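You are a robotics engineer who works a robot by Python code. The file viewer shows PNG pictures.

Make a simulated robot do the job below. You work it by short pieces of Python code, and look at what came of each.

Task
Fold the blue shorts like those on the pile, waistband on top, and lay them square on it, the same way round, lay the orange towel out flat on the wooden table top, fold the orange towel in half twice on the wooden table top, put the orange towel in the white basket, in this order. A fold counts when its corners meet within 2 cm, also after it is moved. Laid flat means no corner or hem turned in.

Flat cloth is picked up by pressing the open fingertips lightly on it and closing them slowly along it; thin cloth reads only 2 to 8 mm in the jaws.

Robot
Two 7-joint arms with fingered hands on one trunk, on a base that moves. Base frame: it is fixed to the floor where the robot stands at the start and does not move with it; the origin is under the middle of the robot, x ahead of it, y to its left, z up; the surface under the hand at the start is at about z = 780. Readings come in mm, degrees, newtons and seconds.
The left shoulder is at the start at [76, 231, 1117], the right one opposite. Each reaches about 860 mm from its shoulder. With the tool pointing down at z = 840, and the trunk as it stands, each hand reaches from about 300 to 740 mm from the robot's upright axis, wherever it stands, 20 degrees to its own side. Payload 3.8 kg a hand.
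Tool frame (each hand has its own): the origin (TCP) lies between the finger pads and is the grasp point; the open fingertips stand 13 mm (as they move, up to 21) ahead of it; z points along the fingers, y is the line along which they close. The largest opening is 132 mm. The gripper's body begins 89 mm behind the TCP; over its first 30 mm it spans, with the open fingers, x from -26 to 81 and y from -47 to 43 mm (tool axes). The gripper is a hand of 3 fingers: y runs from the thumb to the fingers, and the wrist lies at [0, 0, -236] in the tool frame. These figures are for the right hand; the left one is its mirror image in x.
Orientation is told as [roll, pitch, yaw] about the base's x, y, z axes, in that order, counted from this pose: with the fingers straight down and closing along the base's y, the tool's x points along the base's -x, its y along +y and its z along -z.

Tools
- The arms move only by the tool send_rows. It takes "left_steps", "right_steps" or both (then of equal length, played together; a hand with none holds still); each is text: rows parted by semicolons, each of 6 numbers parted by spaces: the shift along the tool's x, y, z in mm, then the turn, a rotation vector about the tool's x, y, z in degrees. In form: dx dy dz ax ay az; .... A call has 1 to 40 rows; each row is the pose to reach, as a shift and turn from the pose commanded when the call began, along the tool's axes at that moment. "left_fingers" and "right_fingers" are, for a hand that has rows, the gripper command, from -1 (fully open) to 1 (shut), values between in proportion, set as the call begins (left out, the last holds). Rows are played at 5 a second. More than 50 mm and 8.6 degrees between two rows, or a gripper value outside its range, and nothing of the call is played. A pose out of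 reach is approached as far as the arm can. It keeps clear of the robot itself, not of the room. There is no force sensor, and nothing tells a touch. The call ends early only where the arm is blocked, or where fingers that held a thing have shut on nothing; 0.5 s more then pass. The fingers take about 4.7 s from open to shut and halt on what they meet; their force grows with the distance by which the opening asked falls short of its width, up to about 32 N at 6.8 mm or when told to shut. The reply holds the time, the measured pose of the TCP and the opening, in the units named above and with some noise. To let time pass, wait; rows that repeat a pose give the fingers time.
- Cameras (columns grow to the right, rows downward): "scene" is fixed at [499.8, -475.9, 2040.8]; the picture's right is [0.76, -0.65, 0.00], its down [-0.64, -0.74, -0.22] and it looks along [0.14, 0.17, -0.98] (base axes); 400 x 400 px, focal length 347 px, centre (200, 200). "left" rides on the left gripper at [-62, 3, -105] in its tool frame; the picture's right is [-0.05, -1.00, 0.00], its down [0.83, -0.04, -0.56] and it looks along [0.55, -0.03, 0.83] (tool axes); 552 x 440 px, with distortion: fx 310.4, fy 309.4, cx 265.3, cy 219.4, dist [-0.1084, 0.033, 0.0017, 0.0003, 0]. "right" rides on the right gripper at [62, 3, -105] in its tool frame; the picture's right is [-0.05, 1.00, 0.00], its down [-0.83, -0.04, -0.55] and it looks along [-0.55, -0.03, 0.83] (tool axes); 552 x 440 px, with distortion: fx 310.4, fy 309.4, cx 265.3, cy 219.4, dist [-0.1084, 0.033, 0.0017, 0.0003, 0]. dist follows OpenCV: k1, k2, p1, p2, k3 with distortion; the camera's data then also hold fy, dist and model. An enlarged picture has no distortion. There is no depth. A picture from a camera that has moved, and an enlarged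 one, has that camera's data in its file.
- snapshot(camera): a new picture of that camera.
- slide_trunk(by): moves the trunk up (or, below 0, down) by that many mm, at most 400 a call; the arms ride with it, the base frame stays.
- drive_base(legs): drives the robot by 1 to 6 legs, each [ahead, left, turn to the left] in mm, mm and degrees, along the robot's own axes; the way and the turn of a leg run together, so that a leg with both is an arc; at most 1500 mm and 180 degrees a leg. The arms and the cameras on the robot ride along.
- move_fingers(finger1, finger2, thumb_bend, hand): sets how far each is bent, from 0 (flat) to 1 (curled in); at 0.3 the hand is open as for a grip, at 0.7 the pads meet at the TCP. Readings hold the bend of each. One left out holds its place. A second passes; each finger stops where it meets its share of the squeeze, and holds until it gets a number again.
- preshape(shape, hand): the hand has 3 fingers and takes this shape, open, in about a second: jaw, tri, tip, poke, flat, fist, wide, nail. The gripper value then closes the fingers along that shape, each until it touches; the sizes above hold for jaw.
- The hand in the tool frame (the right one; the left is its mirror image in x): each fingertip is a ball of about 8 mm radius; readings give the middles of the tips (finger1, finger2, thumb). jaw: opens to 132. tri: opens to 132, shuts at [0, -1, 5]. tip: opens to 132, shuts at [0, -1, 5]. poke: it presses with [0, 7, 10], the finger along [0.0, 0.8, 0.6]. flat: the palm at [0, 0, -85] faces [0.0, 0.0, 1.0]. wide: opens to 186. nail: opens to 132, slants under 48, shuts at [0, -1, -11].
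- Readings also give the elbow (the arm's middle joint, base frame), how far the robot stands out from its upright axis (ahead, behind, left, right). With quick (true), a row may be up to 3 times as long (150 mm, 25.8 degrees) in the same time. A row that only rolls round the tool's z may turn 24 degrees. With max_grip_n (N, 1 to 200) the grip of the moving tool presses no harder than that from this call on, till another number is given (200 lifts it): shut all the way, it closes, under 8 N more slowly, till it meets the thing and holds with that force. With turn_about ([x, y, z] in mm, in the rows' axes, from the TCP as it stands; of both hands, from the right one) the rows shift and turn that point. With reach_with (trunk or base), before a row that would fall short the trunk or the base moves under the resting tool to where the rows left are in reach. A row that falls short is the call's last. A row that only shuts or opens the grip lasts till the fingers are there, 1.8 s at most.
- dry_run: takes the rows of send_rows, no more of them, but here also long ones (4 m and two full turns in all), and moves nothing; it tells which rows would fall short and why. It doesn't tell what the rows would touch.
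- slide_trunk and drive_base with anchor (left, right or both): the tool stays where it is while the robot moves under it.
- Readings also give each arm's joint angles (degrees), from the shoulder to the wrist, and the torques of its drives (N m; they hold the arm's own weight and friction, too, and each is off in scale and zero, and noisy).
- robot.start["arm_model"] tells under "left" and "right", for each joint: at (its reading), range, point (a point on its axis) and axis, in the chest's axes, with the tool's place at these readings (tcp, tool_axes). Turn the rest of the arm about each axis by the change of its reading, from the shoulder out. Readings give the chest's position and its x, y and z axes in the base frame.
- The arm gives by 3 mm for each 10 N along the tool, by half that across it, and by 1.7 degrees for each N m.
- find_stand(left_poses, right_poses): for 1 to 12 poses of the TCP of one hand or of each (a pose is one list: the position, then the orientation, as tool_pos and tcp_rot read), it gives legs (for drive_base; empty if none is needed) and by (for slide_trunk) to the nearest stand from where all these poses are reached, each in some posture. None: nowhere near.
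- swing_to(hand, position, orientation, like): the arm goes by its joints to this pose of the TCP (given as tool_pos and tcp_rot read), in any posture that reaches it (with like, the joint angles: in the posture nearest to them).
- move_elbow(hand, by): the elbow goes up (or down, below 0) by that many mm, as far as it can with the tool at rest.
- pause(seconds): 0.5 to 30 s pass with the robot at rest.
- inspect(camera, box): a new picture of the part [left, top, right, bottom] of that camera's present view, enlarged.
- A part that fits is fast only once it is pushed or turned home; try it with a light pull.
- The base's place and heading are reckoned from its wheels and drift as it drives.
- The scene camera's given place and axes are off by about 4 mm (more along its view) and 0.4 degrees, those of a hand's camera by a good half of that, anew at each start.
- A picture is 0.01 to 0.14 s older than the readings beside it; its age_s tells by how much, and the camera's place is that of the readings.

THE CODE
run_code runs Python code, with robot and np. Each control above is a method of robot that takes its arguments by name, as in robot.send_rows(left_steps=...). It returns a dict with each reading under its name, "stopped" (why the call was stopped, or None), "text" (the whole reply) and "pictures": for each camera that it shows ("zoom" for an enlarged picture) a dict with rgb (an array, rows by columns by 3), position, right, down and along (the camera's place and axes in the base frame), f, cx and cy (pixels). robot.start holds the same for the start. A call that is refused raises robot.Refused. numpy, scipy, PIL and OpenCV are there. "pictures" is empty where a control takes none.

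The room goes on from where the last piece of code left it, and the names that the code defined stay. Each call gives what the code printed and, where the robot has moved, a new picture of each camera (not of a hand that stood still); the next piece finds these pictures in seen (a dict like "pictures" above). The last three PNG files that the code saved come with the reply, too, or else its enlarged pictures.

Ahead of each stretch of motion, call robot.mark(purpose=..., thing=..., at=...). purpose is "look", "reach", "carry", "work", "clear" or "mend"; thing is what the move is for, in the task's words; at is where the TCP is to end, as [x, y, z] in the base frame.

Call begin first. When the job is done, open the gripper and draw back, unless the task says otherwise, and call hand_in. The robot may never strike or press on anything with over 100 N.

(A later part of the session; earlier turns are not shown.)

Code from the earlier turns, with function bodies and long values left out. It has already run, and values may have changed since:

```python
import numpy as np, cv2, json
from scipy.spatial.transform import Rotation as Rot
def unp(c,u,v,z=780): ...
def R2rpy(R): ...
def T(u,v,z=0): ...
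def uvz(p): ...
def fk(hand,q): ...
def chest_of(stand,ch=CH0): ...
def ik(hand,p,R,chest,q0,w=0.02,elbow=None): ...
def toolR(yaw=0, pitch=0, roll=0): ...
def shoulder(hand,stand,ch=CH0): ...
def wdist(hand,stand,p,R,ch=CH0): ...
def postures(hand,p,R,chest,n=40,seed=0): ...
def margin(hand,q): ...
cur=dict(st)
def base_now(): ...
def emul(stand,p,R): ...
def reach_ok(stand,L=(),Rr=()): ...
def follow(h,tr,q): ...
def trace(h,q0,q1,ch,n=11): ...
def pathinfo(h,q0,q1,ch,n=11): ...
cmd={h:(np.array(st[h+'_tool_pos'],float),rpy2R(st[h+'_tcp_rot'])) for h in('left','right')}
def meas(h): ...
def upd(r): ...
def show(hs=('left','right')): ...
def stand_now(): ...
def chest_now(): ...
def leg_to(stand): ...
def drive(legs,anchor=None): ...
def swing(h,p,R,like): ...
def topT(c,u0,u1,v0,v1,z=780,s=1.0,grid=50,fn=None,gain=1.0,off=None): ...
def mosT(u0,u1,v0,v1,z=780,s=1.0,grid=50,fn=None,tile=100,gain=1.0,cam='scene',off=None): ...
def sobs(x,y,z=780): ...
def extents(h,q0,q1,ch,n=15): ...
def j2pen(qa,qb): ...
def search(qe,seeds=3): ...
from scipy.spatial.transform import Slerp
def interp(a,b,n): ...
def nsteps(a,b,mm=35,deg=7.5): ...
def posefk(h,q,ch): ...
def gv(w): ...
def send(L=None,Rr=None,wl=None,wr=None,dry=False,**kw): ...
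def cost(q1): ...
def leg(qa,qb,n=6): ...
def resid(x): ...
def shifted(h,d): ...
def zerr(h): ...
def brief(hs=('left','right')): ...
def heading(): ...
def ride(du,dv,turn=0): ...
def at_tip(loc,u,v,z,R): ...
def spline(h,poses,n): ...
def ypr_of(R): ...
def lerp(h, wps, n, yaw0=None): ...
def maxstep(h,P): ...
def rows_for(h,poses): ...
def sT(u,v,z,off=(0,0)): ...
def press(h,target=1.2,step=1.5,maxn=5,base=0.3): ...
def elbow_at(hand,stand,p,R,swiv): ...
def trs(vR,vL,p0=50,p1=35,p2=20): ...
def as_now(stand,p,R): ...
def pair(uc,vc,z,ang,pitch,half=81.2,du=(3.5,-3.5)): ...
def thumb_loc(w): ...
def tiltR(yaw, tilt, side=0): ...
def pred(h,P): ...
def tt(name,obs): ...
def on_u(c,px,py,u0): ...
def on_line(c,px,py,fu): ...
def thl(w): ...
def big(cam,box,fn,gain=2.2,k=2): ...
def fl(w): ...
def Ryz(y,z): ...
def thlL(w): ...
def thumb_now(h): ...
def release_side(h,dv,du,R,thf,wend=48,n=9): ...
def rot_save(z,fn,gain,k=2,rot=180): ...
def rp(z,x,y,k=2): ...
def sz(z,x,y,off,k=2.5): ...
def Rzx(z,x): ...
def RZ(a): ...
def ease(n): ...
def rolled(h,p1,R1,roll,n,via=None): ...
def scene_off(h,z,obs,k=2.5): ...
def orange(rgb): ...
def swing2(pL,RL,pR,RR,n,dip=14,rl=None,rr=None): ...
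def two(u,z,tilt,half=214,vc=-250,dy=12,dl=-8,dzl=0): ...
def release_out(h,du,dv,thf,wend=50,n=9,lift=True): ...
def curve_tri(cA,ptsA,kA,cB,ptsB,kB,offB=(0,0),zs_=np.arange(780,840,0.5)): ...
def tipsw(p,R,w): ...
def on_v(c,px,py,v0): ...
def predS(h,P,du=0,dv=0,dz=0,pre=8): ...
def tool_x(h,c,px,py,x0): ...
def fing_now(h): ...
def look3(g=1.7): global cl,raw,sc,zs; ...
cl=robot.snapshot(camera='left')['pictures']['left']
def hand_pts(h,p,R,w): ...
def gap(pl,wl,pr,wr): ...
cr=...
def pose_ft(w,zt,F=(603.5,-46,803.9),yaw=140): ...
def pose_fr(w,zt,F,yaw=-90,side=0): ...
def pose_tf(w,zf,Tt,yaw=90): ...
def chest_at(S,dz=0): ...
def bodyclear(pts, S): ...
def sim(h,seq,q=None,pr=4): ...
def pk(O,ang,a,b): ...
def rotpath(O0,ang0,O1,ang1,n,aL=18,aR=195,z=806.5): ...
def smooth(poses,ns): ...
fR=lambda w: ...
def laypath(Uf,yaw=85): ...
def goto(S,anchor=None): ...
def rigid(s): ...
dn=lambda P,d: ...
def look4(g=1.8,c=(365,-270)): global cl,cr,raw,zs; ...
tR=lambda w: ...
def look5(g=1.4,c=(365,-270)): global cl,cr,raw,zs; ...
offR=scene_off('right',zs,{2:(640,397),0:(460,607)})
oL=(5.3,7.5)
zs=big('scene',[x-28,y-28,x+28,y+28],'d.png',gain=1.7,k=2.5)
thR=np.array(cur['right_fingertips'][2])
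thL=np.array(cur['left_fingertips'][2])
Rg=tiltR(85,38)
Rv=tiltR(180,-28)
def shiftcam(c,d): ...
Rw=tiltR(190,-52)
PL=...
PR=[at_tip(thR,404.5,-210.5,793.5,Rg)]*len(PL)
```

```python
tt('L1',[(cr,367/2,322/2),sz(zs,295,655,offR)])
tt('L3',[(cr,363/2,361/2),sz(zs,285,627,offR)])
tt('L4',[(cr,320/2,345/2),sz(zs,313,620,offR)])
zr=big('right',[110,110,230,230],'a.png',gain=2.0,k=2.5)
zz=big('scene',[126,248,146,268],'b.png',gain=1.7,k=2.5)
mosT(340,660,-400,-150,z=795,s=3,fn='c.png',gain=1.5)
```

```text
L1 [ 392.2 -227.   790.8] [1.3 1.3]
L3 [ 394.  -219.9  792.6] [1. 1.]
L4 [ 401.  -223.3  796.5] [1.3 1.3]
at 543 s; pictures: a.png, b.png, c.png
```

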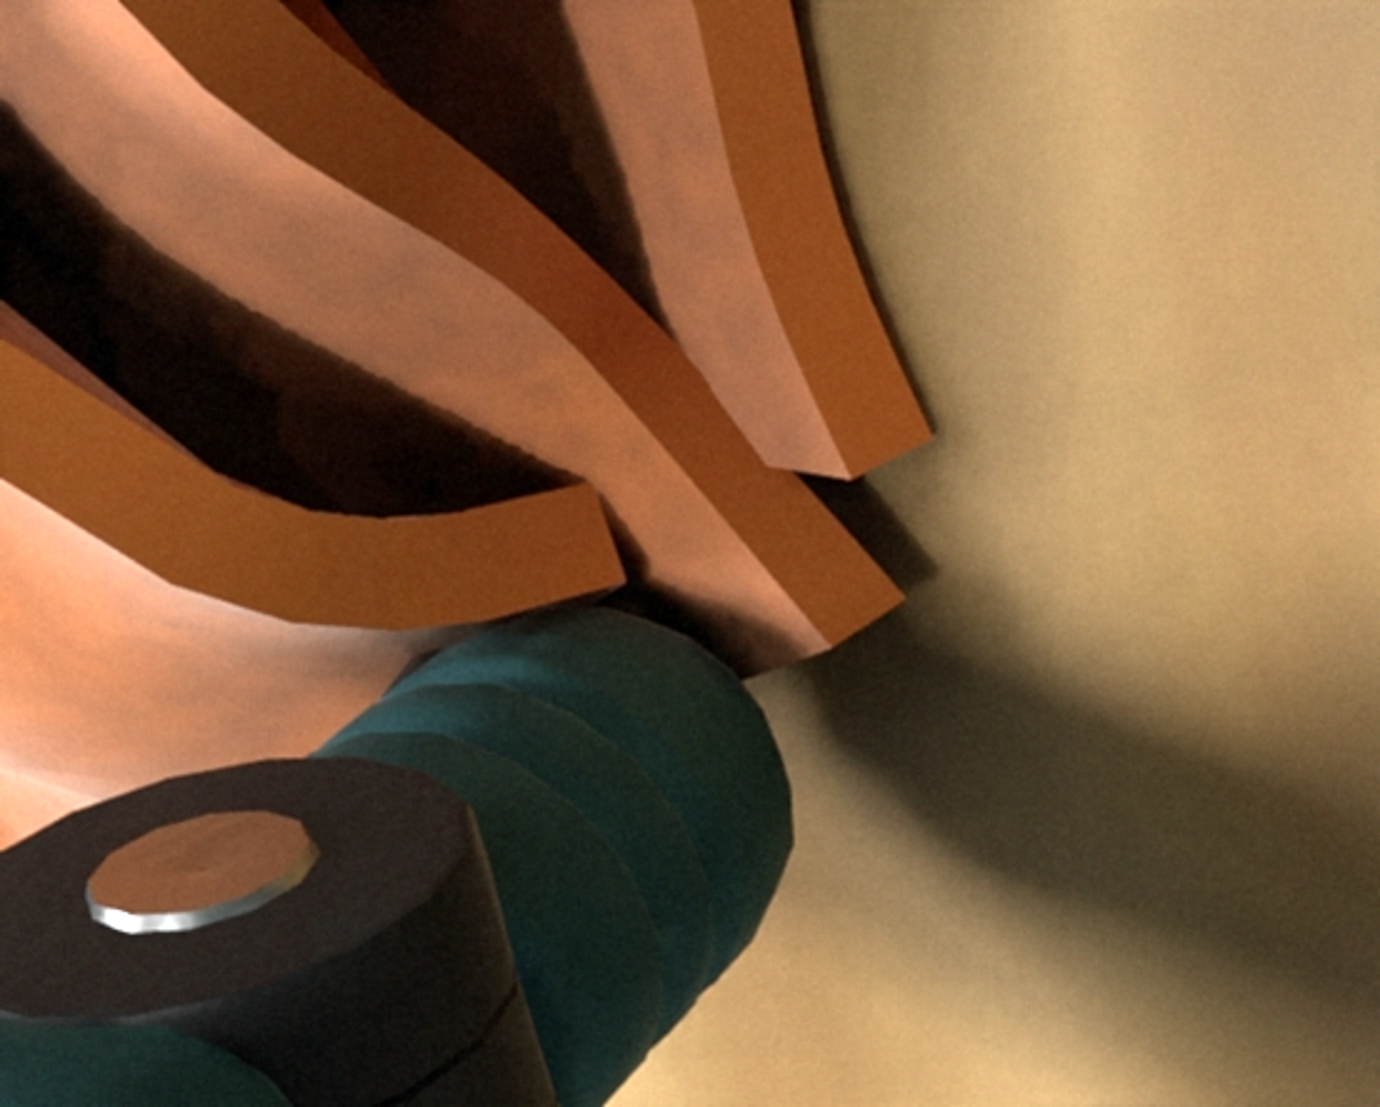

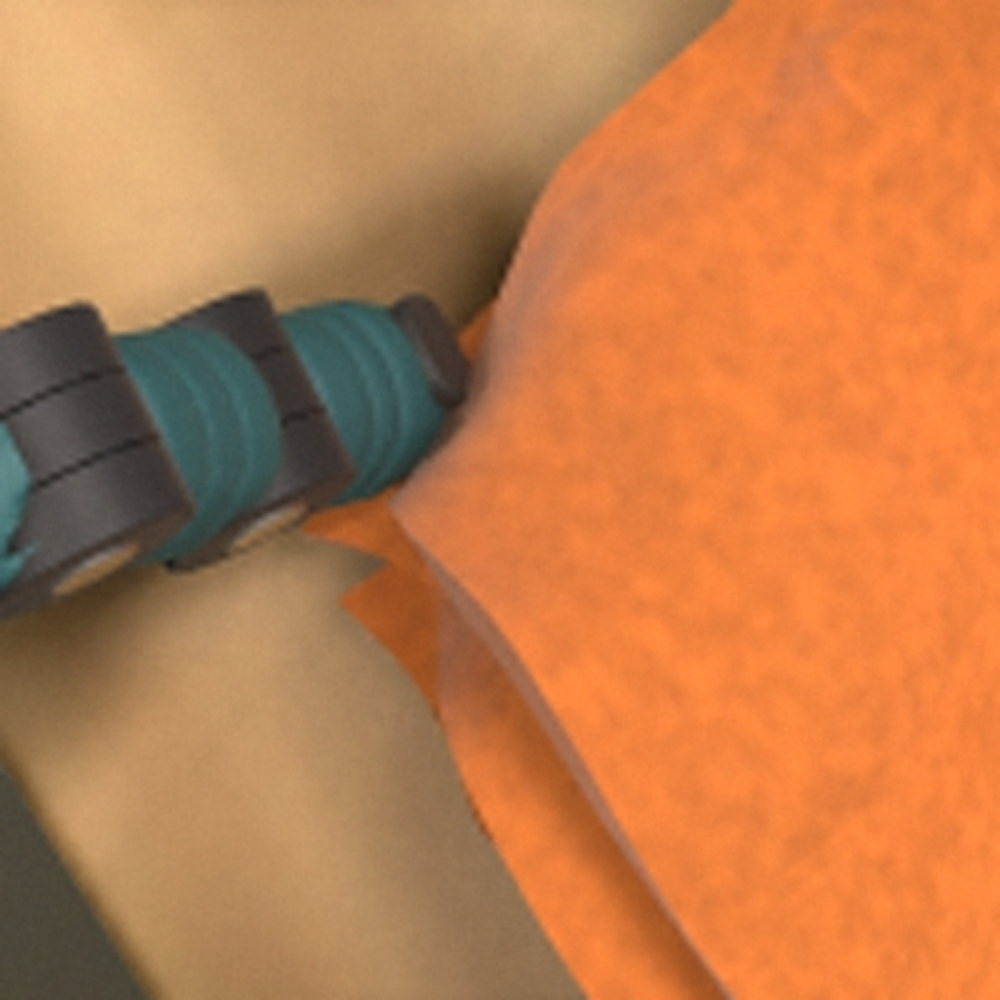

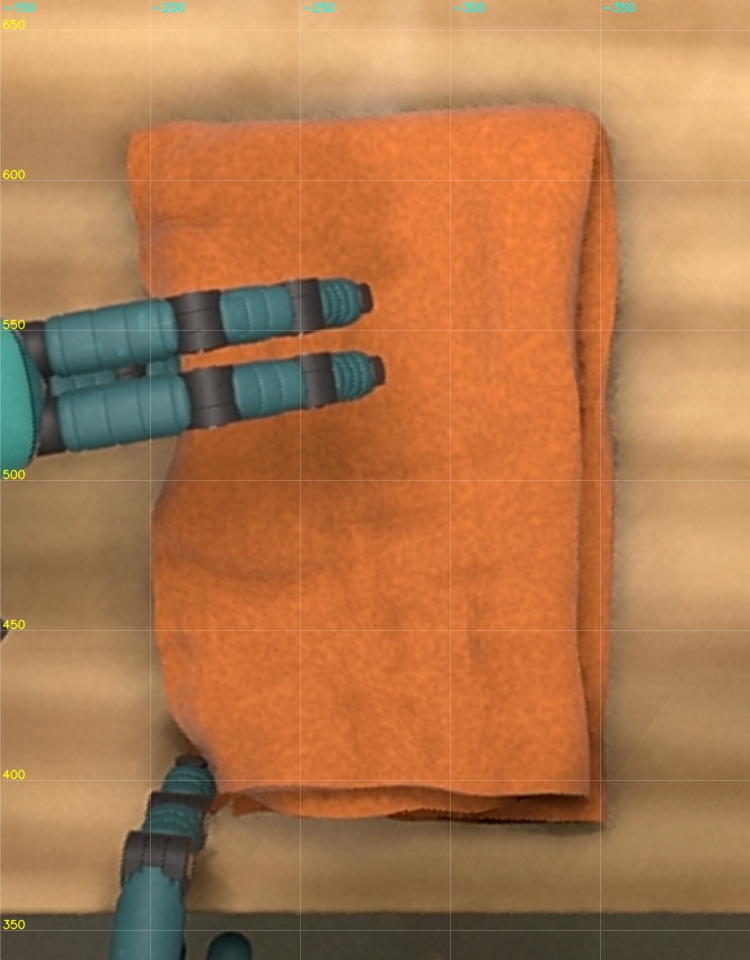

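```python
PL=[at_tip(thL,544,-199.5,779.5,Rw),at_tip(thL,546.5,-198,779.5,Rw)]
PR=[at_tip(thR,404,-211.5,793,Rg),at_tip(thR,403.5,-212,793,Rg)]
robot.mark(purpose='mend',thing='orange towel',at=[float(x) for x in PL[-1][0]])
r=send(L=PL,Rr=PR);show()
look5(1.4,(450,-230))
zr=big('right',[110,110,230,230],'a.png',gain=2.0,k=2.5)
zz=big('scene',[126,248,146,268],'b.png',gain=1.7,k=2.5)
```

```text
t 544.3 stopped None base [-17.6, -161.7, -6.5] chest [-35.1, -162.0, 1183.5]
left uvz [ 551.8 -230.8  832.9] err [-0.1 -2.3  7.8] 0.1 w 92.2 q [56.0, 22.0, -46.0, 65.0, 89.0, -51.0, -53.0] elb [ 282.  132. 1003.]
   tips [[-12.0, 53.7, 5.4], [11.5, 54.4, 5.3], [0.3, -55.5, 4.5]] tq [11.8, 4.82, 2.13, 1.68, -1.43, -0.11, -0.09]
right uvz [ 368.6 -208.9  772.6] err [-0.1 -0.1  2. ] 0.4 w 63.1 q [72.0, 27.0, -102.0, 118.0, 22.0, -93.0, -56.0] elb [ 318. -459. 1065.]
   tips [[12.0, 39.4, 5.0], [-12.2, 40.3, 4.6], [0.6, -39.8, 4.5]] tq [13.91, 1.99, 4.16, 2.12, -0.25, -0.14, 0.0]
at 544 s; pictures: scene, left, c.png, a.png, b.png
```

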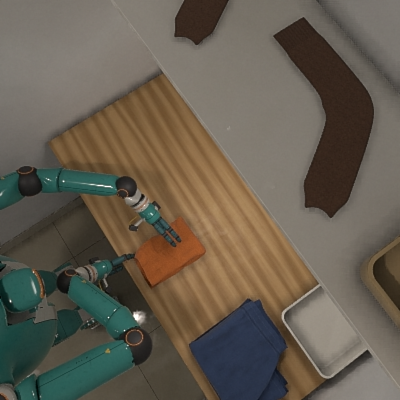

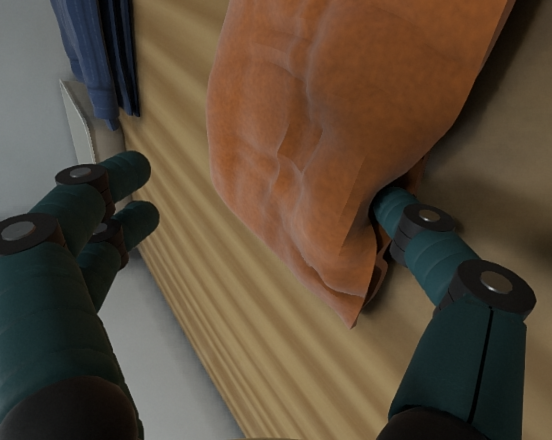

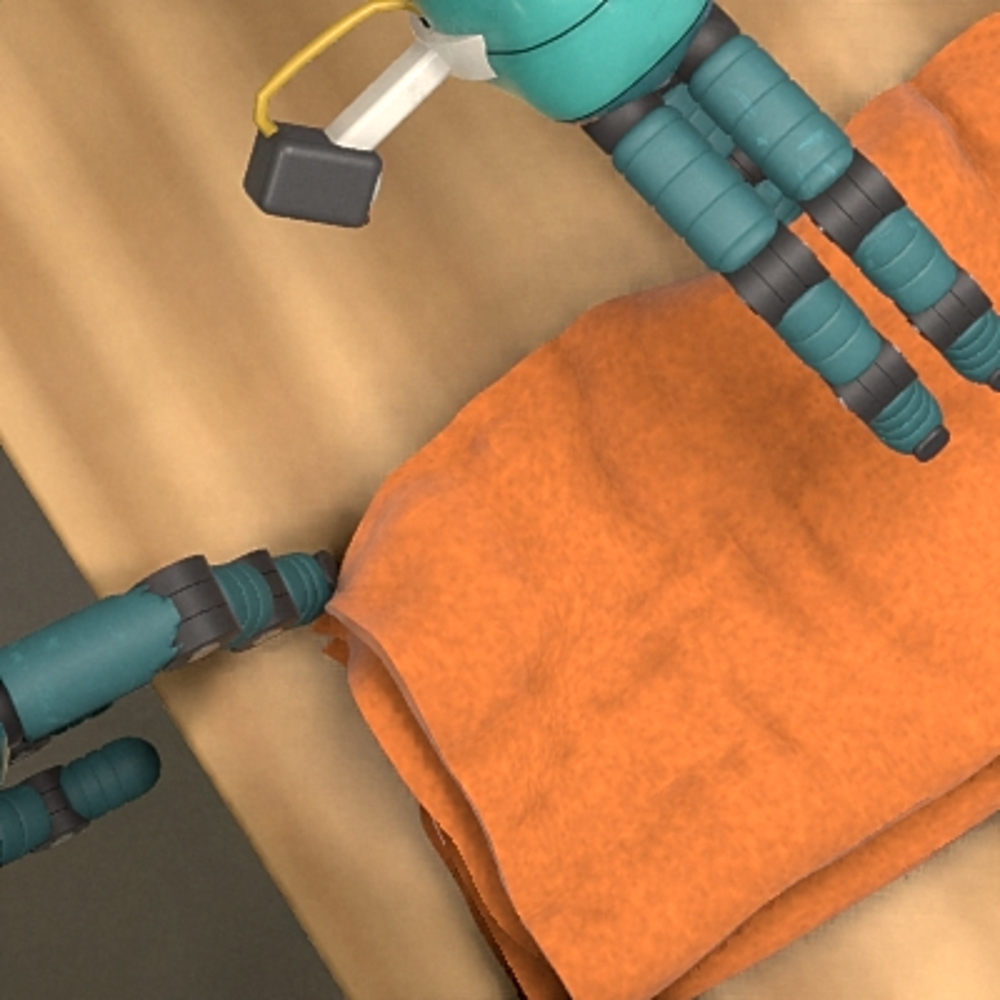

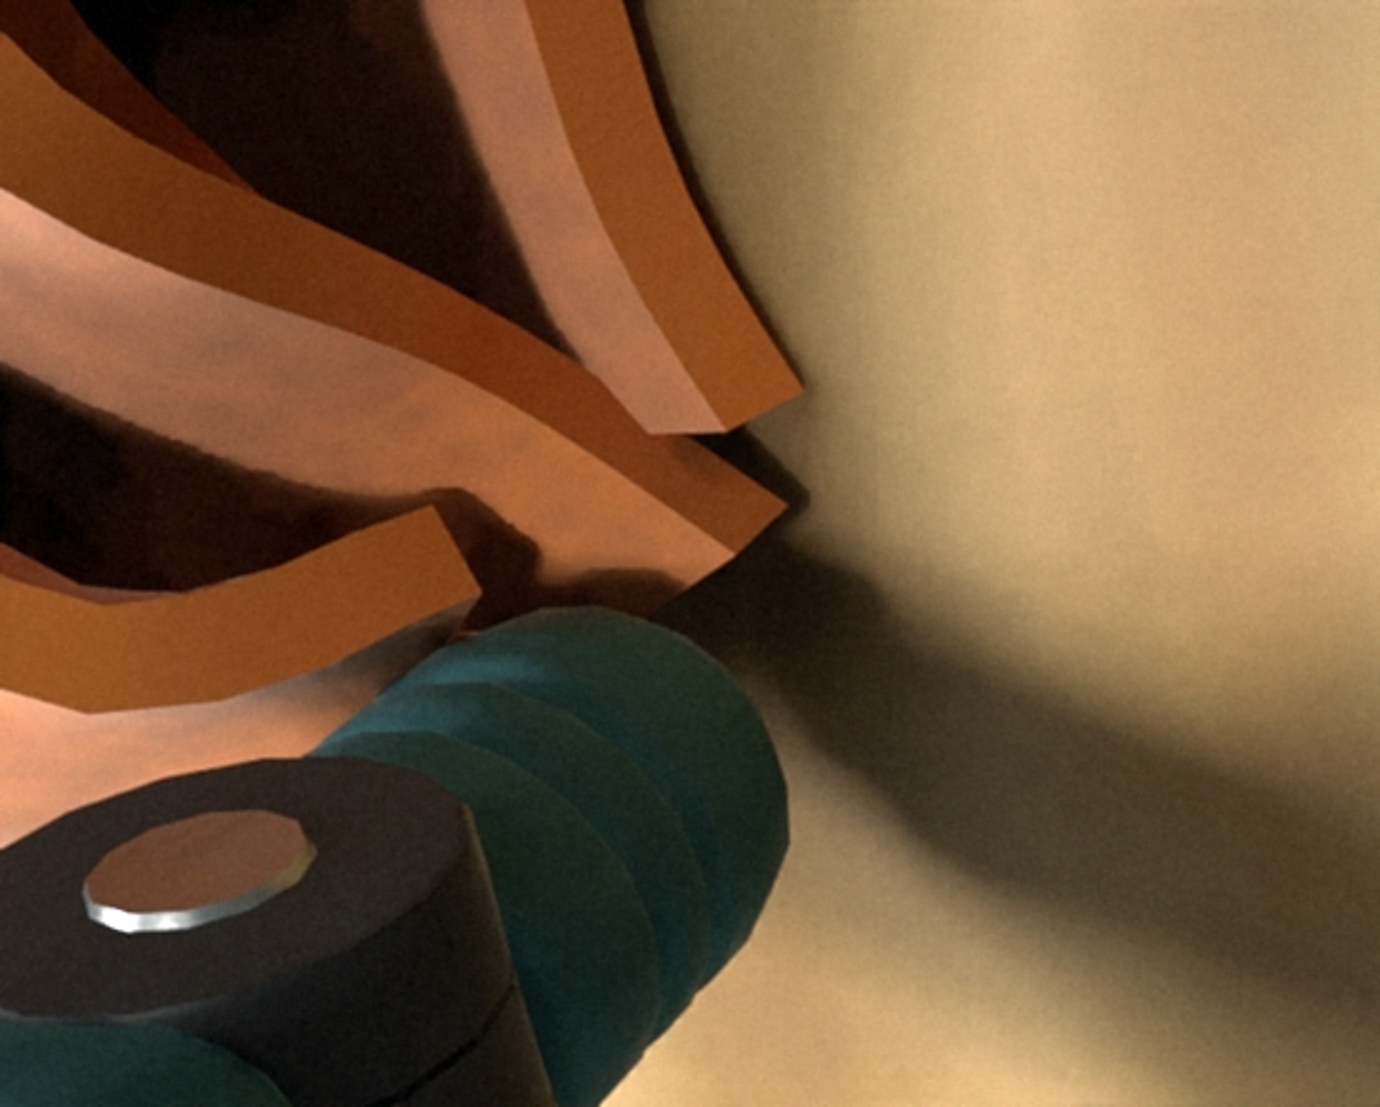

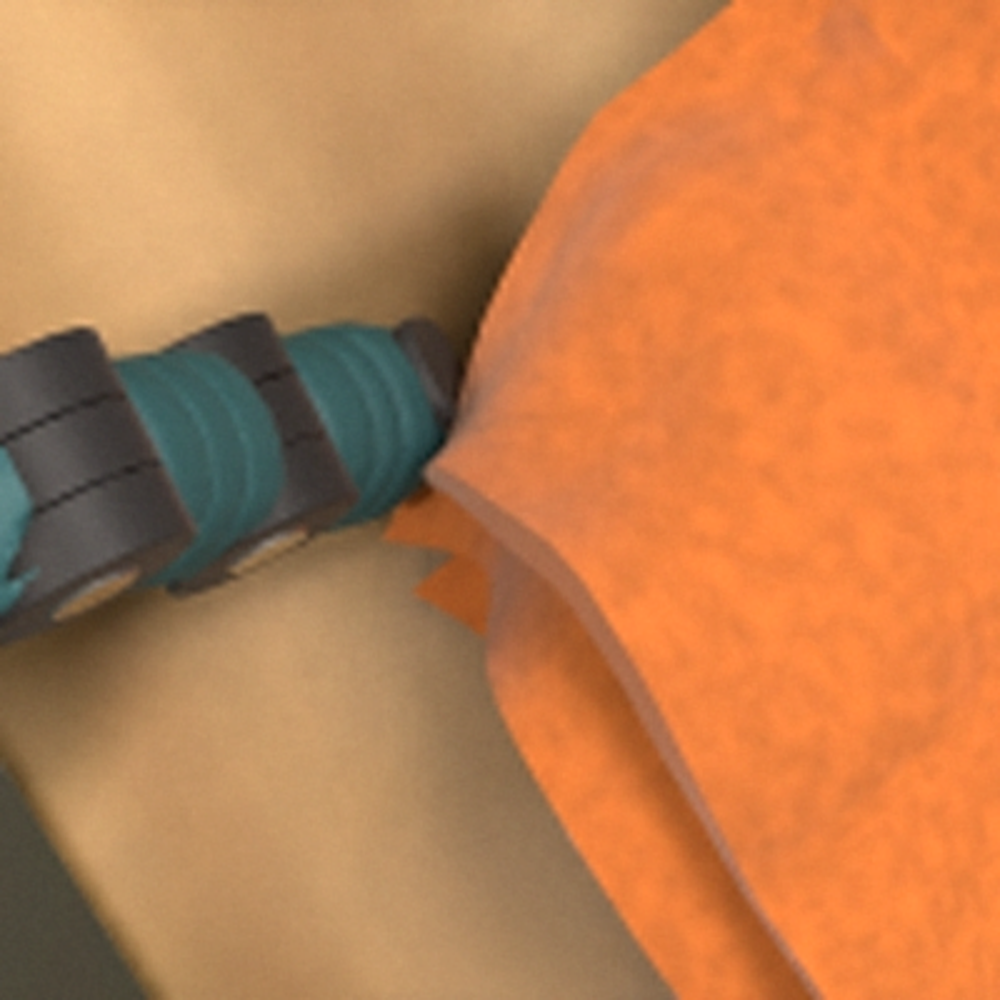

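```python
PL=spline('left',[at_tip(thL,546.5,-199,792,Rw),at_tip(thL,544,-175,796,Rw),at_tip(thL,490,-130,812,tiltR(186,-43)),(T(415,-145,848),Rv)],[2,3,3,4])
PR=spline('right',[at_tip(thR,400,-207,799,Rg),at_tip(thR,398,-204,822,Rg),at_tip(thR,420,-255,838,Rg)],[2,2,4])
PR=[cmd['right']]*2+PR
print([round(gap(a,91,b,64)) for a,b in zip(PL,PR+[PR[-1]]*5)])
robot.mark(purpose='clear',thing='orange towel',at=[float(x) for x in PL[-1][0]])
r=send(L=PL,Rr=PR);show()
look5(1.4,(400,-230))
zl=big('left',[170,75,260,165],'b.png',gain=2.2,k=2.5)
zr=big('right',[210,170,300,260],'a.png',gain=2.0,k=2.5)
```

```text
[85, 88, 89, 91, 91, 90, 90, 62, 41, 40, 34, 29]
t 547.5 stopped None base [-17.6, -161.8, -6.5] chest [-34.1, -162.1, 1184.0]
left uvz [ 415.4 -145.1  849.9] err [ 0.4 -0.1  1.9] 0.2 w 92.0 q [57.0, 42.0, -56.0, 104.0, 76.0, -69.0, -25.0] elb [ 270.  227. 1047.]
   tips [[-12.0, 53.7, 5.4], [11.5, 54.4, 5.3], [0.3, -55.5, 4.5]] tq [14.27, 3.36, 5.67, 3.84, 0.11, 0.4, 0.04]
right uvz [ 385.5 -252.1  817.5] err [ 0.3 -0.2  1.9] 0.3 w 64.2 q [76.0, 38.0, -100.0, 127.0, 25.0, -92.0, -59.0] elb [ 319. -508. 1106.]
   tips [[12.0, 39.4, 5.0], [-12.2, 40.3, 4.6], [-0.3, -41.3, 4.3]] tq [14.22, 2.22, 4.36, 1.56, -0.29, -0.15, -0.03]
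at 547 s; pictures: scene, right, left, c.png, b.png, a.png
```

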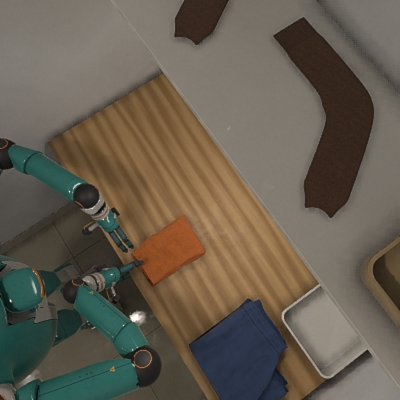

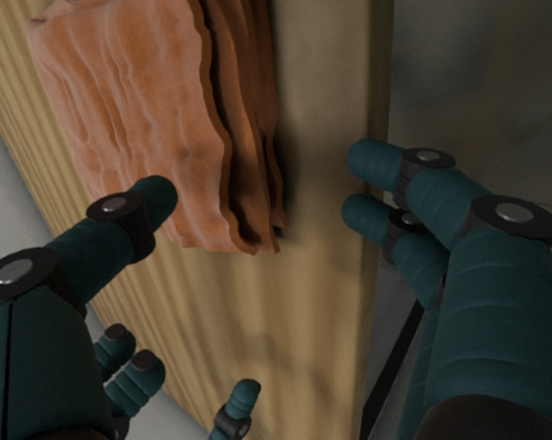

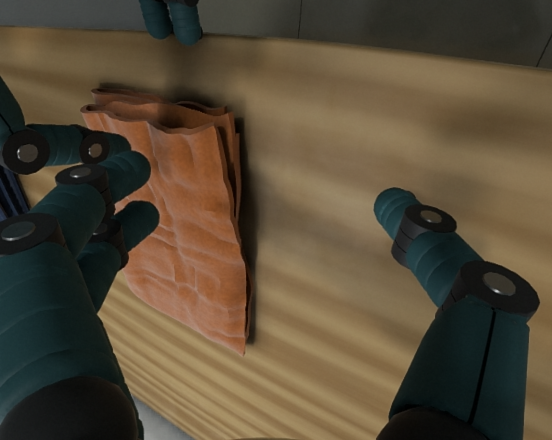

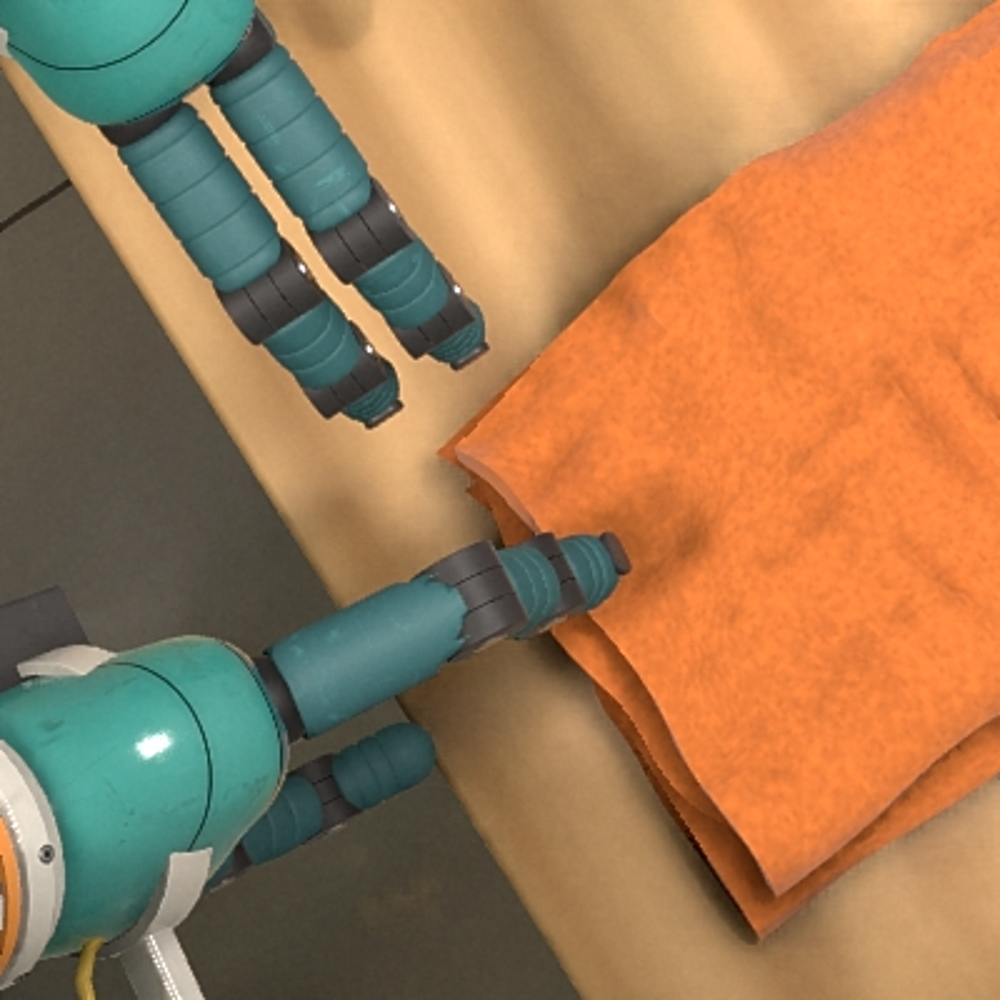

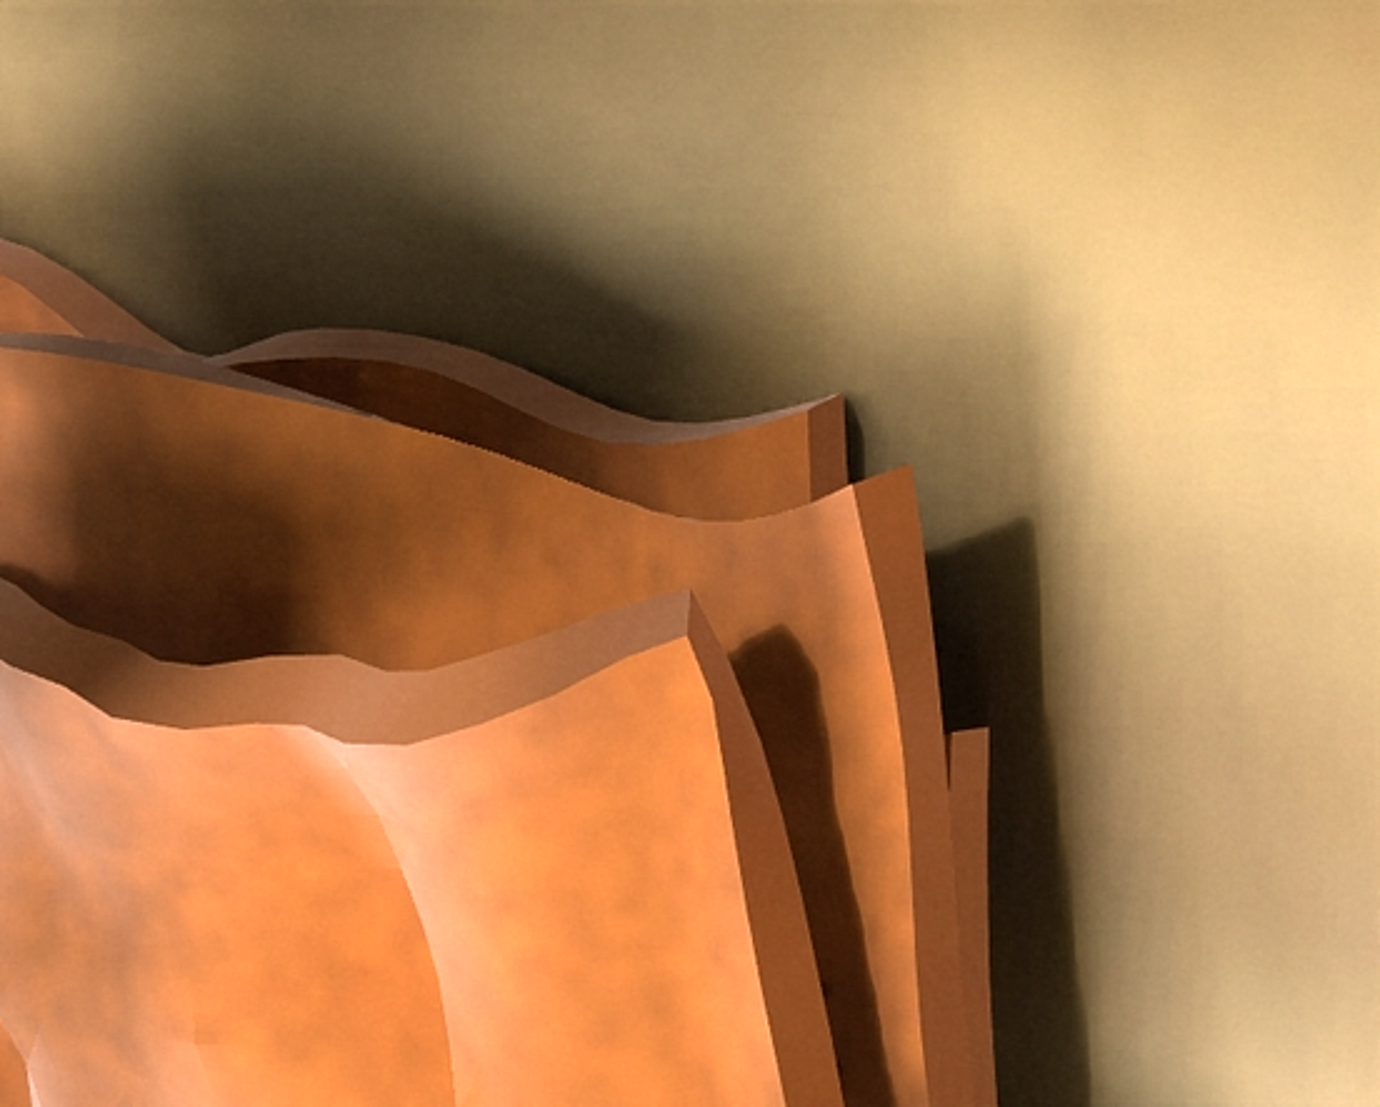

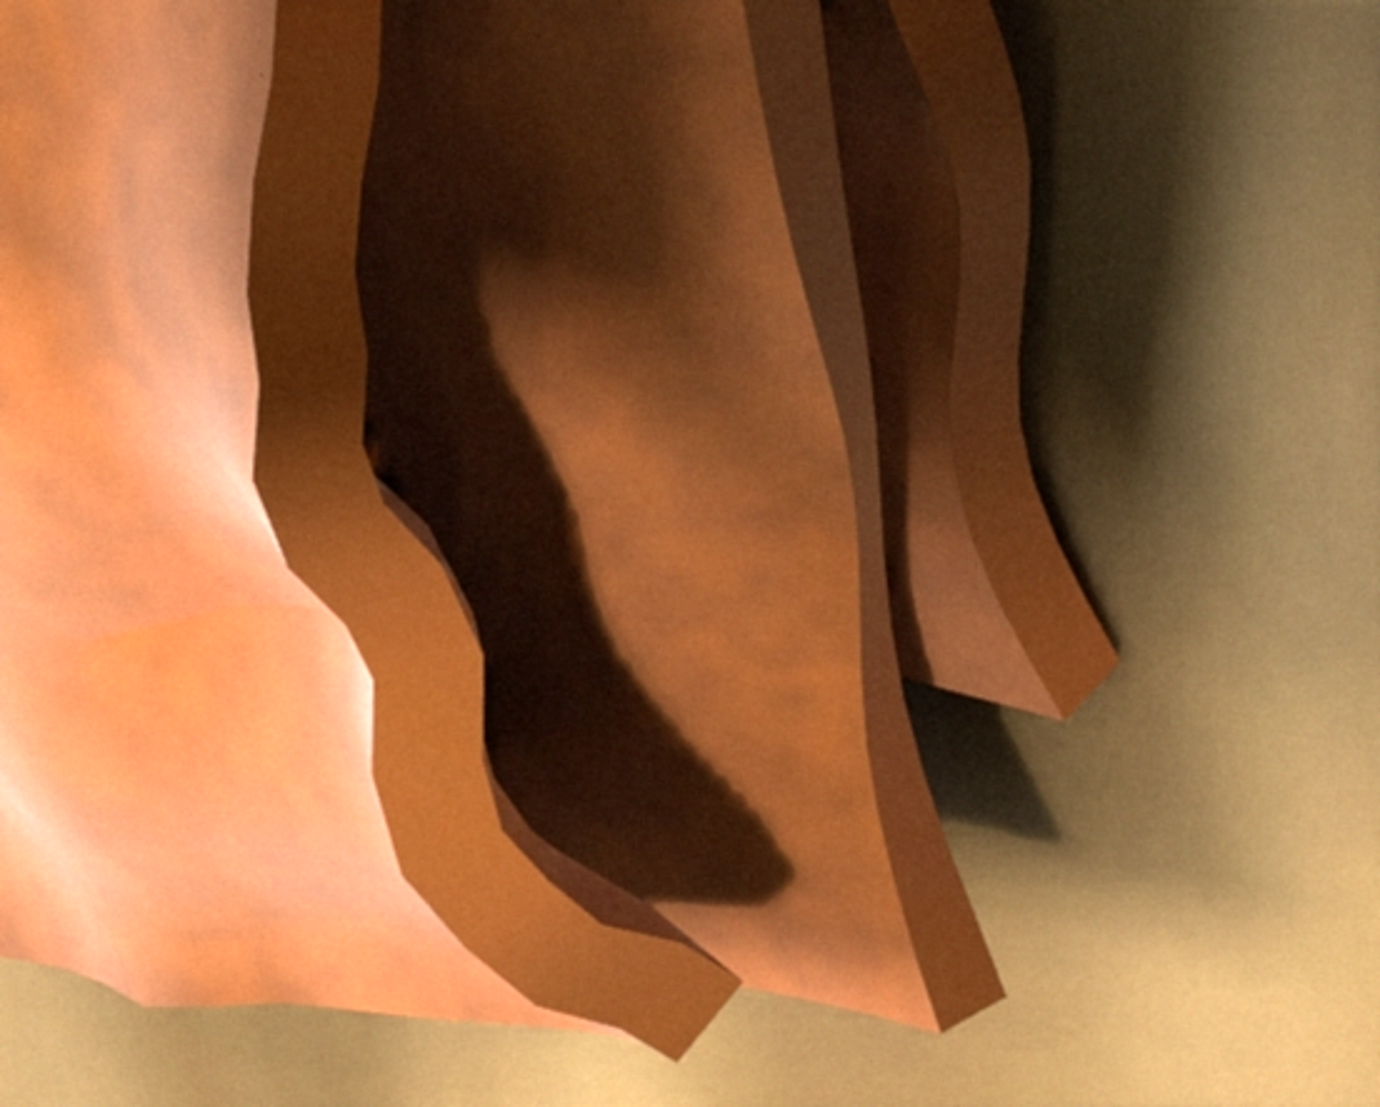

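```python
zlr=shiftcam(zl,(offR[0]-oL[0],offR[1]-oL[1]))
k=2.5
tt('L1',[(zlr,808/k,413/k),(zr,1064/k,718/k),sz(zs,466,491,offR)])
tt('L3',[(zlr,852/k,486/k),(zr,941/k,1031/k),sz(zs,437,455,offR)])
tt('L4',[(zlr,687/k,637/k),(zr,678/k,1061/k),sz(zs,456,452,offR)])
for z in (788,791,794): print('L2',z,uvz(unp(zlr,952/k,733/k,z)).round(1))
mosT(340,660,-400,-150,z=795,s=3,fn='c.png',gain=1.5)
```

```text
L1 [ 400.3 -216.3  785.2] [2.  2.8 1.5]
L3 [ 400.2 -206.5  796.1] [2.2 2.7 1.4]
L4 [ 405.7 -209.8  806.3] [2.7 3.1 1.7]
L2 788 [ 412.7 -203.7  788. ]
L2 791 [ 411.5 -201.8  791. ]
L2 794 [ 410.4 -199.9  794. ]
at 547 s; pictures: c.png
```

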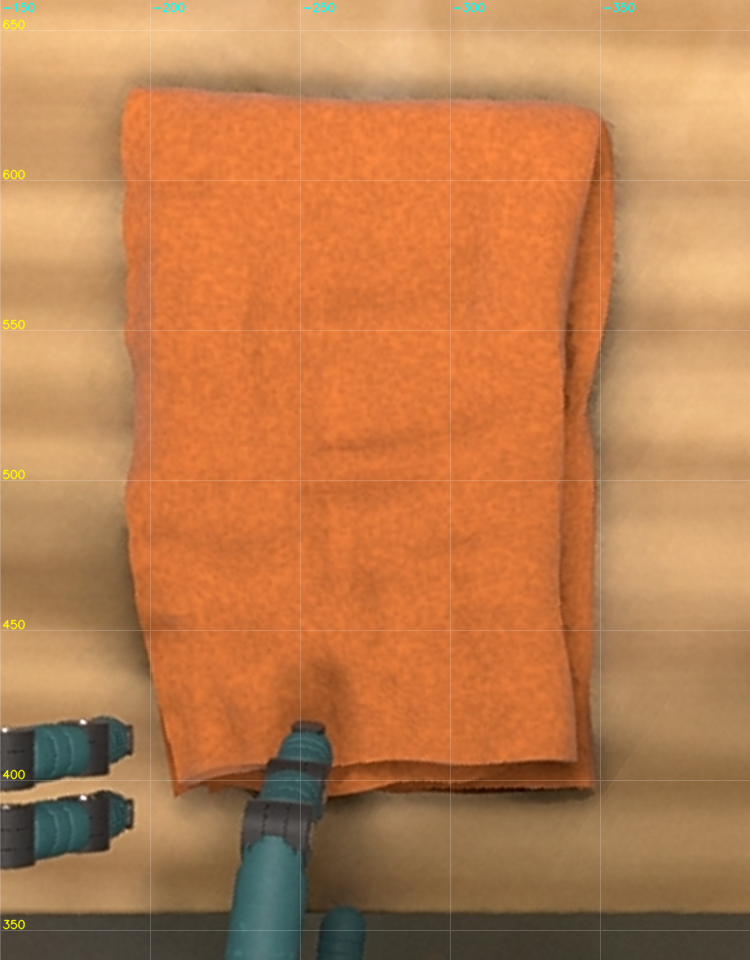

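```python
mosT(-350,1100,-1050,450,z=780,s=0.8,fn='c.png',gain=1.5)
```

```text
at 547 s; pictures: c.png
```

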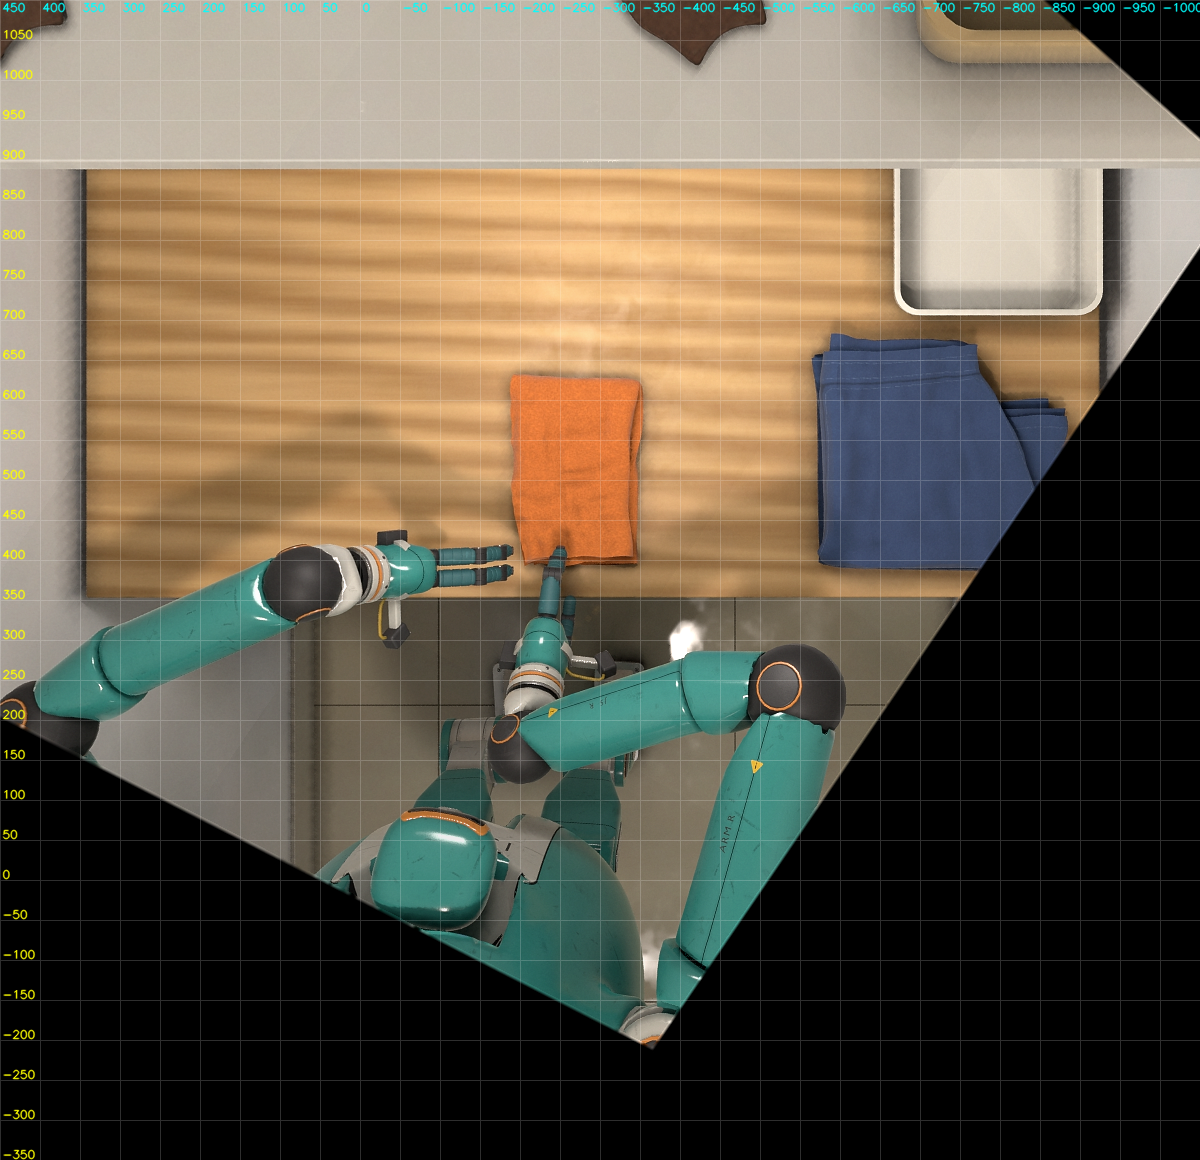

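```python
print({k:robot.start[k] for k in ['stands out','chest position','chest axes','trunk travel left (down, up)']})
c0,A0=chest_now();s0=stand_now()
print(s0, uvz(c0))
for h in ('left','right'):
    q=np.array(cur[h+'_joint angles'],float);a,b,pts=fk(h,q);W=pts@A0.T+c0
    print(h,[uvz(w).round().tolist() for w in W],np.linalg.norm(pts[3]-pts[1]),np.linalg.norm(pts[5]-pts[3]))
Vb=-778
def lay2(u,z,t,yl=90,yr=90,sp=100,vc=-778):
    return (T(u,vc+sp/2,z),tiltR(yl,t)),(T(u,vc-sp/2,z),tiltR(yr,t))
for (u,z,t) in [(960,1000,55),(800,805,8),(790,800,15)]:
    pl,pr_=lay2(u,z,t)
    for h,p in (('left',pl),('right',pr_)):
        print(h,(u,z,t),'wrist',uvz(p[0]+p[1]@np.array([0,0,-236])).round())
def rpy(p): return [float(x) for x in p[0]]+[float(x) for x in R2rpy(p[1])]
Ls=[lay2(*k)[0] for k in [(960,1000,55),(800,805,10)]];Rs=[lay2(*k)[1] for k in [(960,1000,55),(800,805,10)]]
r=robot.find_stand(left_poses=[rpy(p) for p in Ls],right_poses=[rpy(p) for p in Rs]);print(r['text'])
```

```text
{'stands out': [570.0, 280.0, 310.0, 570.0], 'chest position': [35.6, 0.0, 1094.2], 'chest axes': [[0.9092, 0.0, -0.4164], [0.0, 1.0, 0.0], [0.4164, 0.0, 0.9092]], 'trunk travel left (down, up)': [-394.0, 88.0]}
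(np.float64(0.8294153277393683), np.float64(-162.75230281078703), 0.0) [ -15.53055933 -164.91822739 1184.        ]
left [[4.0, 9.0, 1182.0], [22.0, 75.0, 1188.0], [91.0, 128.0, 1146.0], [271.0, 227.0, 1047.0], [334.0, 150.0, 1042.0], [415.0, -35.0, 1059.0], [415.0, -60.0, 1010.0]] 323.79832854138124 299.06873318964335
right [[4.0, -339.0, 1182.0], [26.0, -403.0, 1194.0], [112.0, -442.0, 1172.0], [319.0, -508.0, 1107.0], [311.0, -419.0, 1064.0], [240.0, -239.0, 1004.0], [274.0, -242.0, 961.0]] 323.6991597058186 299.01750728403664
left (960, 1000, 55) wrist [ 767. -728. 1135.]
right (960, 1000, 55) wrist [ 767. -828. 1135.]
left (800, 805, 8) wrist [ 767. -728. 1039.]
right (800, 805, 8) wrist [ 767. -828. 1039.]
left (790, 800, 15) wrist [ 729. -728. 1028.]
right (790, 800, 15) wrist [ 729. -828. 1028.]
legs: [[300.0, -375.0, 0.0], [0.0, 0.0, -15.0]]
by: -100.0
at 547 s; pictures: scene
```

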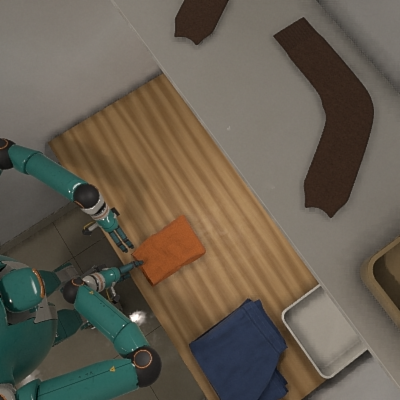

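```python
def RL(yaw,t,rho=20): return tiltR(yaw,t)@Rot.from_euler('y',sg*rho,degrees=True).as_matrix()
def RR(yaw,t,rho=-6): return tiltR(yaw,t)@Rot.from_euler('y',sg*rho,degrees=True).as_matrix()
sg=1
if uvz(RL(90,0)@np.array([0,0,-236.]))[1]<0: sg=-1
print(sg,uvz(RL(90,42)@np.array([0,0,-236.])).round(),uvz(RR(90,42)@np.array([0,0,-236.])).round())
dLR=np.array([oL[0]-offR[0],oL[1]-offR[1]])  # told-left minus told-right
def both(u,z,t,vc=-277,yaw=90,sp=90,locL=(0,0,0),locR=(0,0,0),d=None):
    d=dLR if d is None else d
    a=np.radians(yaw-90);e=np.array([-np.sin(a),np.cos(a)])*sp/2
    return at_tip(locL,u+e[0]+d[0],vc+e[1]+d[1],z,RL(yaw,t)),at_tip(locR,u-e[0],vc-e[1],z,RR(yaw,t))
for kf in [(442,799,0),(367,799,42),(350,795,42),(350,770,52),(900,1100,50),(800,805,8)]:
    pl,pr_=both(*kf,d=(0,0));print(kf,gap(pl,64,pr_,64),gap(pl,10,pr_,10))
# chest model for start-like trunk height
def chest_low(S):
    Rz=Rot.from_euler('z',S[2]-6.5,degrees=True).as_matrix()
    A=np.array(robot.start['chest axes'],float).T
    return (T(S[0],S[1],0)+Rz@np.array(robot.start['chest position'],float),Rz@A)
def chest_mix(S,s):
    a=chest_at(S);b=chest_low(S);return (a[0]*(1-s)+b[0]*s,Slerp([0,1],Rot.from_matrix([a[1],b[1]]))(s).as_matrix())
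S0=stand_now();S1=(200,-430,-18)
def rel_to(P,Sa,Sb):
    Rz=Rot.from_euler('z',Sb[2]-Sa[2],degrees=True).as_matrix()
    return (T(Sb[0],Sb[1],0)+Rz@(P[0]-T(Sa[0],Sa[1],0)),Rz@P[1])
th64=thl(64)
keys=[both(442,815,0,locL=th64,locR=th64),both(367,799,42,locL=th64,locR=th64),both(348,746,54,locL=fl(64),locR=fl(64)),both(355,795,42),both(450,960,46)]
over=both(945,1100,52,vc=-757)
keys.append(tuple(rel_to(p,S1,S0) for p in over))
lay=[both(945,1000,52,vc=-757),both(900,945,36,vc=-757),both(855,875,24,vc=-757),both(800,802,10,vc=-757)]
for i,h in enumerate(('left','right')):
    P=spline(h,[k[i] for k in keys],[10,6,4,4,6,10])
    tr=[(chest_at(S0),p,R) for p,R in P]
    tr+=[(chest_mix(S0,s),)+P[-1] for s in np.linspace(0.25,1,4)]
    tr+=[(chest_low(S1),p,R) for p,R in smooth([over[i]]+[k[i] for k in lay],[3,3,3,3])]
    o=follow(h,tr,np.array(cur[h+'_joint angles'],float))
    for j in [9,15,19,23,29,39,43,44,47,50,53,56]:
        q,e,pts=o[j];print(h,j,uvz(tr[j][1]).round(),q.round(),round(e,1),'elb',uvz(pts[3]).round(),'wr',uvz(pts[5]).round(),round(bodyclear(pts,S0 if j<44 else S1)))
```

```text
1 [-148.   81.  165.] [-157.  -25.  174.]
(442, 799, 0) 14.5 14.5
(367, 799, 42) 14.5 14.5
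(350, 795, 42) 14.5 14.5
(350, 770, 52) 14.5 14.5
(900, 1100, 50) 14.5 14.5
(800, 805, 8) 14.5 14.5
left 9 [ 402. -224.  819.] [  70.   29.  -72.   96.   72.  -67. -102.] 0.0 elb [ 317.  142. 1070.] wr [ 402. -144. 1041.] 269
left 15 [ 335. -224.  775.] [ 54.  25. -92. 118.  -2. -80. -74.] 0.0 elb [258. 144. 978.] wr [ 186. -144.  940.] 71
left 19 [ 368. -225.  781.] [ 54.  24. -95. 113. -15. -80. -73.] 0.0 elb [258. 140. 976.] wr [ 189. -144.  911.] 73
left 23 [ 356. -226.  795.] [ 57.  26. -89. 119.   2. -80. -76.] 0.0 elb [271. 145. 994.] wr [ 207. -146.  960.] 92
left 29 [ 451. -226.  960.] [ 74.  32. -71. 122.  25. -82. -85.] 0.0 elb [ 324.  151. 1097.] wr [ 291. -146. 1114.] 175
left 39 [ 795. -195. 1100.] [ 103.    3.  -59.   11.   52.  -44. -133.] 3.8 elb [ 325.  -54. 1220.] wr [ 600. -170. 1236.] 222
left 43 [ 795. -195. 1100.] [ 121.   24.  -57.   48.   45.  -67. -119.] 0.0 elb [ 401.   30. 1151.] wr [ 604. -172. 1237.] 318
left 44 [ 946. -706. 1100.] [ 121.   24.  -57.   48.   45.  -67. -119.] 0.0 elb [ 640. -371. 1151.] wr [ 771. -625. 1237.] 318
left 47 [ 946. -706. 1000.] [ 111.   24.  -61.   55.   38.  -63. -111.] 0.0 elb [ 650. -355. 1094.] wr [ 771. -625. 1137.] 329
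left 50 [ 901. -706.  945.] [ 108.   23.  -57.   56.   50.  -69. -113.] 0.0 elb [ 649. -356. 1078.] wr [ 770. -625. 1125.] 328
left 53 [ 856. -706.  875.] [ 103.   22.  -55.   57.   55.  -72. -111.] 0.0 elb [ 645. -354. 1045.] wr [ 765. -625. 1078.] 324
left 56 [ 801. -706.  802.] [  96.   19.  -54.   56.   62.  -73. -112.] 0.0 elb [ 635. -355. 1007.] wr [ 762. -625. 1021.] 314
right 9 [ 401. -322.  819.] [  81.   58.  -92.  110.   82.  -61. -110.] 0.0 elb [ 287. -594. 1178.] wr [ 401. -347. 1054.] 313
right 15 [ 334. -322.  775.] [ 53.  55. -99. 136.  -6. -81. -70.] 0.0 elb [ 221. -623. 1055.] wr [ 177. -347.  950.] 112
right 19 [ 367. -323.  781.] [  51.   53. -101.  130.  -21.  -82.  -68.] 0.0 elb [ 216. -618. 1040.] wr [ 177. -347.  919.] 113
right 23 [ 355. -322.  795.] [ 57.  57. -97. 136.  -1. -79. -71.] 0.0 elb [ 231. -625. 1074.] wr [ 198. -347.  970.] 130
right 29 [ 450. -322.  960.] [  28.   27.  -20.  138.   14. -102. -140.] 0.0 elb [ 158. -528.  919.] wr [ 281. -347. 1123.] 198
right 39 [ 824. -286. 1100.] [  97.   35.  -77.   41.   90.  -37. -169.] 30.0 elb [ 345. -457. 1227.] wr [ 625. -353. 1236.] 313
right 43 [ 824. -286. 1100.] [ 121.   48.  -73.   50.   90.  -50. -169.] 4.2 elb [ 386. -485. 1176.] wr [ 652. -365. 1243.] 363
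right 44 [ 945. -802. 1100.] [ 121.   48.  -73.   50.   90.  -50. -169.] 4.2 elb [ 467. -855. 1176.] wr [ 757. -823. 1243.] 363
right 47 [ 945. -802. 1000.] [ 112.   49.  -75.   56.   86.  -41. -165.] 0.0 elb [ 464. -871. 1129.] wr [ 760. -827. 1145.] 374
right 50 [ 900. -802.  945.] [ 112.   48.  -76.   55.   92.  -55. -167.] 0.0 elb [ 466. -869. 1127.] wr [ 762. -827. 1135.] 373
right 53 [ 855. -802.  875.] [ 108.   48.  -79.   57.   95.  -61. -167.] 0.0 elb [ 465. -873. 1108.] wr [ 759. -827. 1090.] 375
right 56 [ 800. -802.  802.] [ 104.   46.  -81.   55.   98.  -69. -168.] 0.0 elb [ 467. -868. 1082.] wr [ 759. -827. 1033.] 373
at 547 s; pictures: none, as the robot has not moved
```

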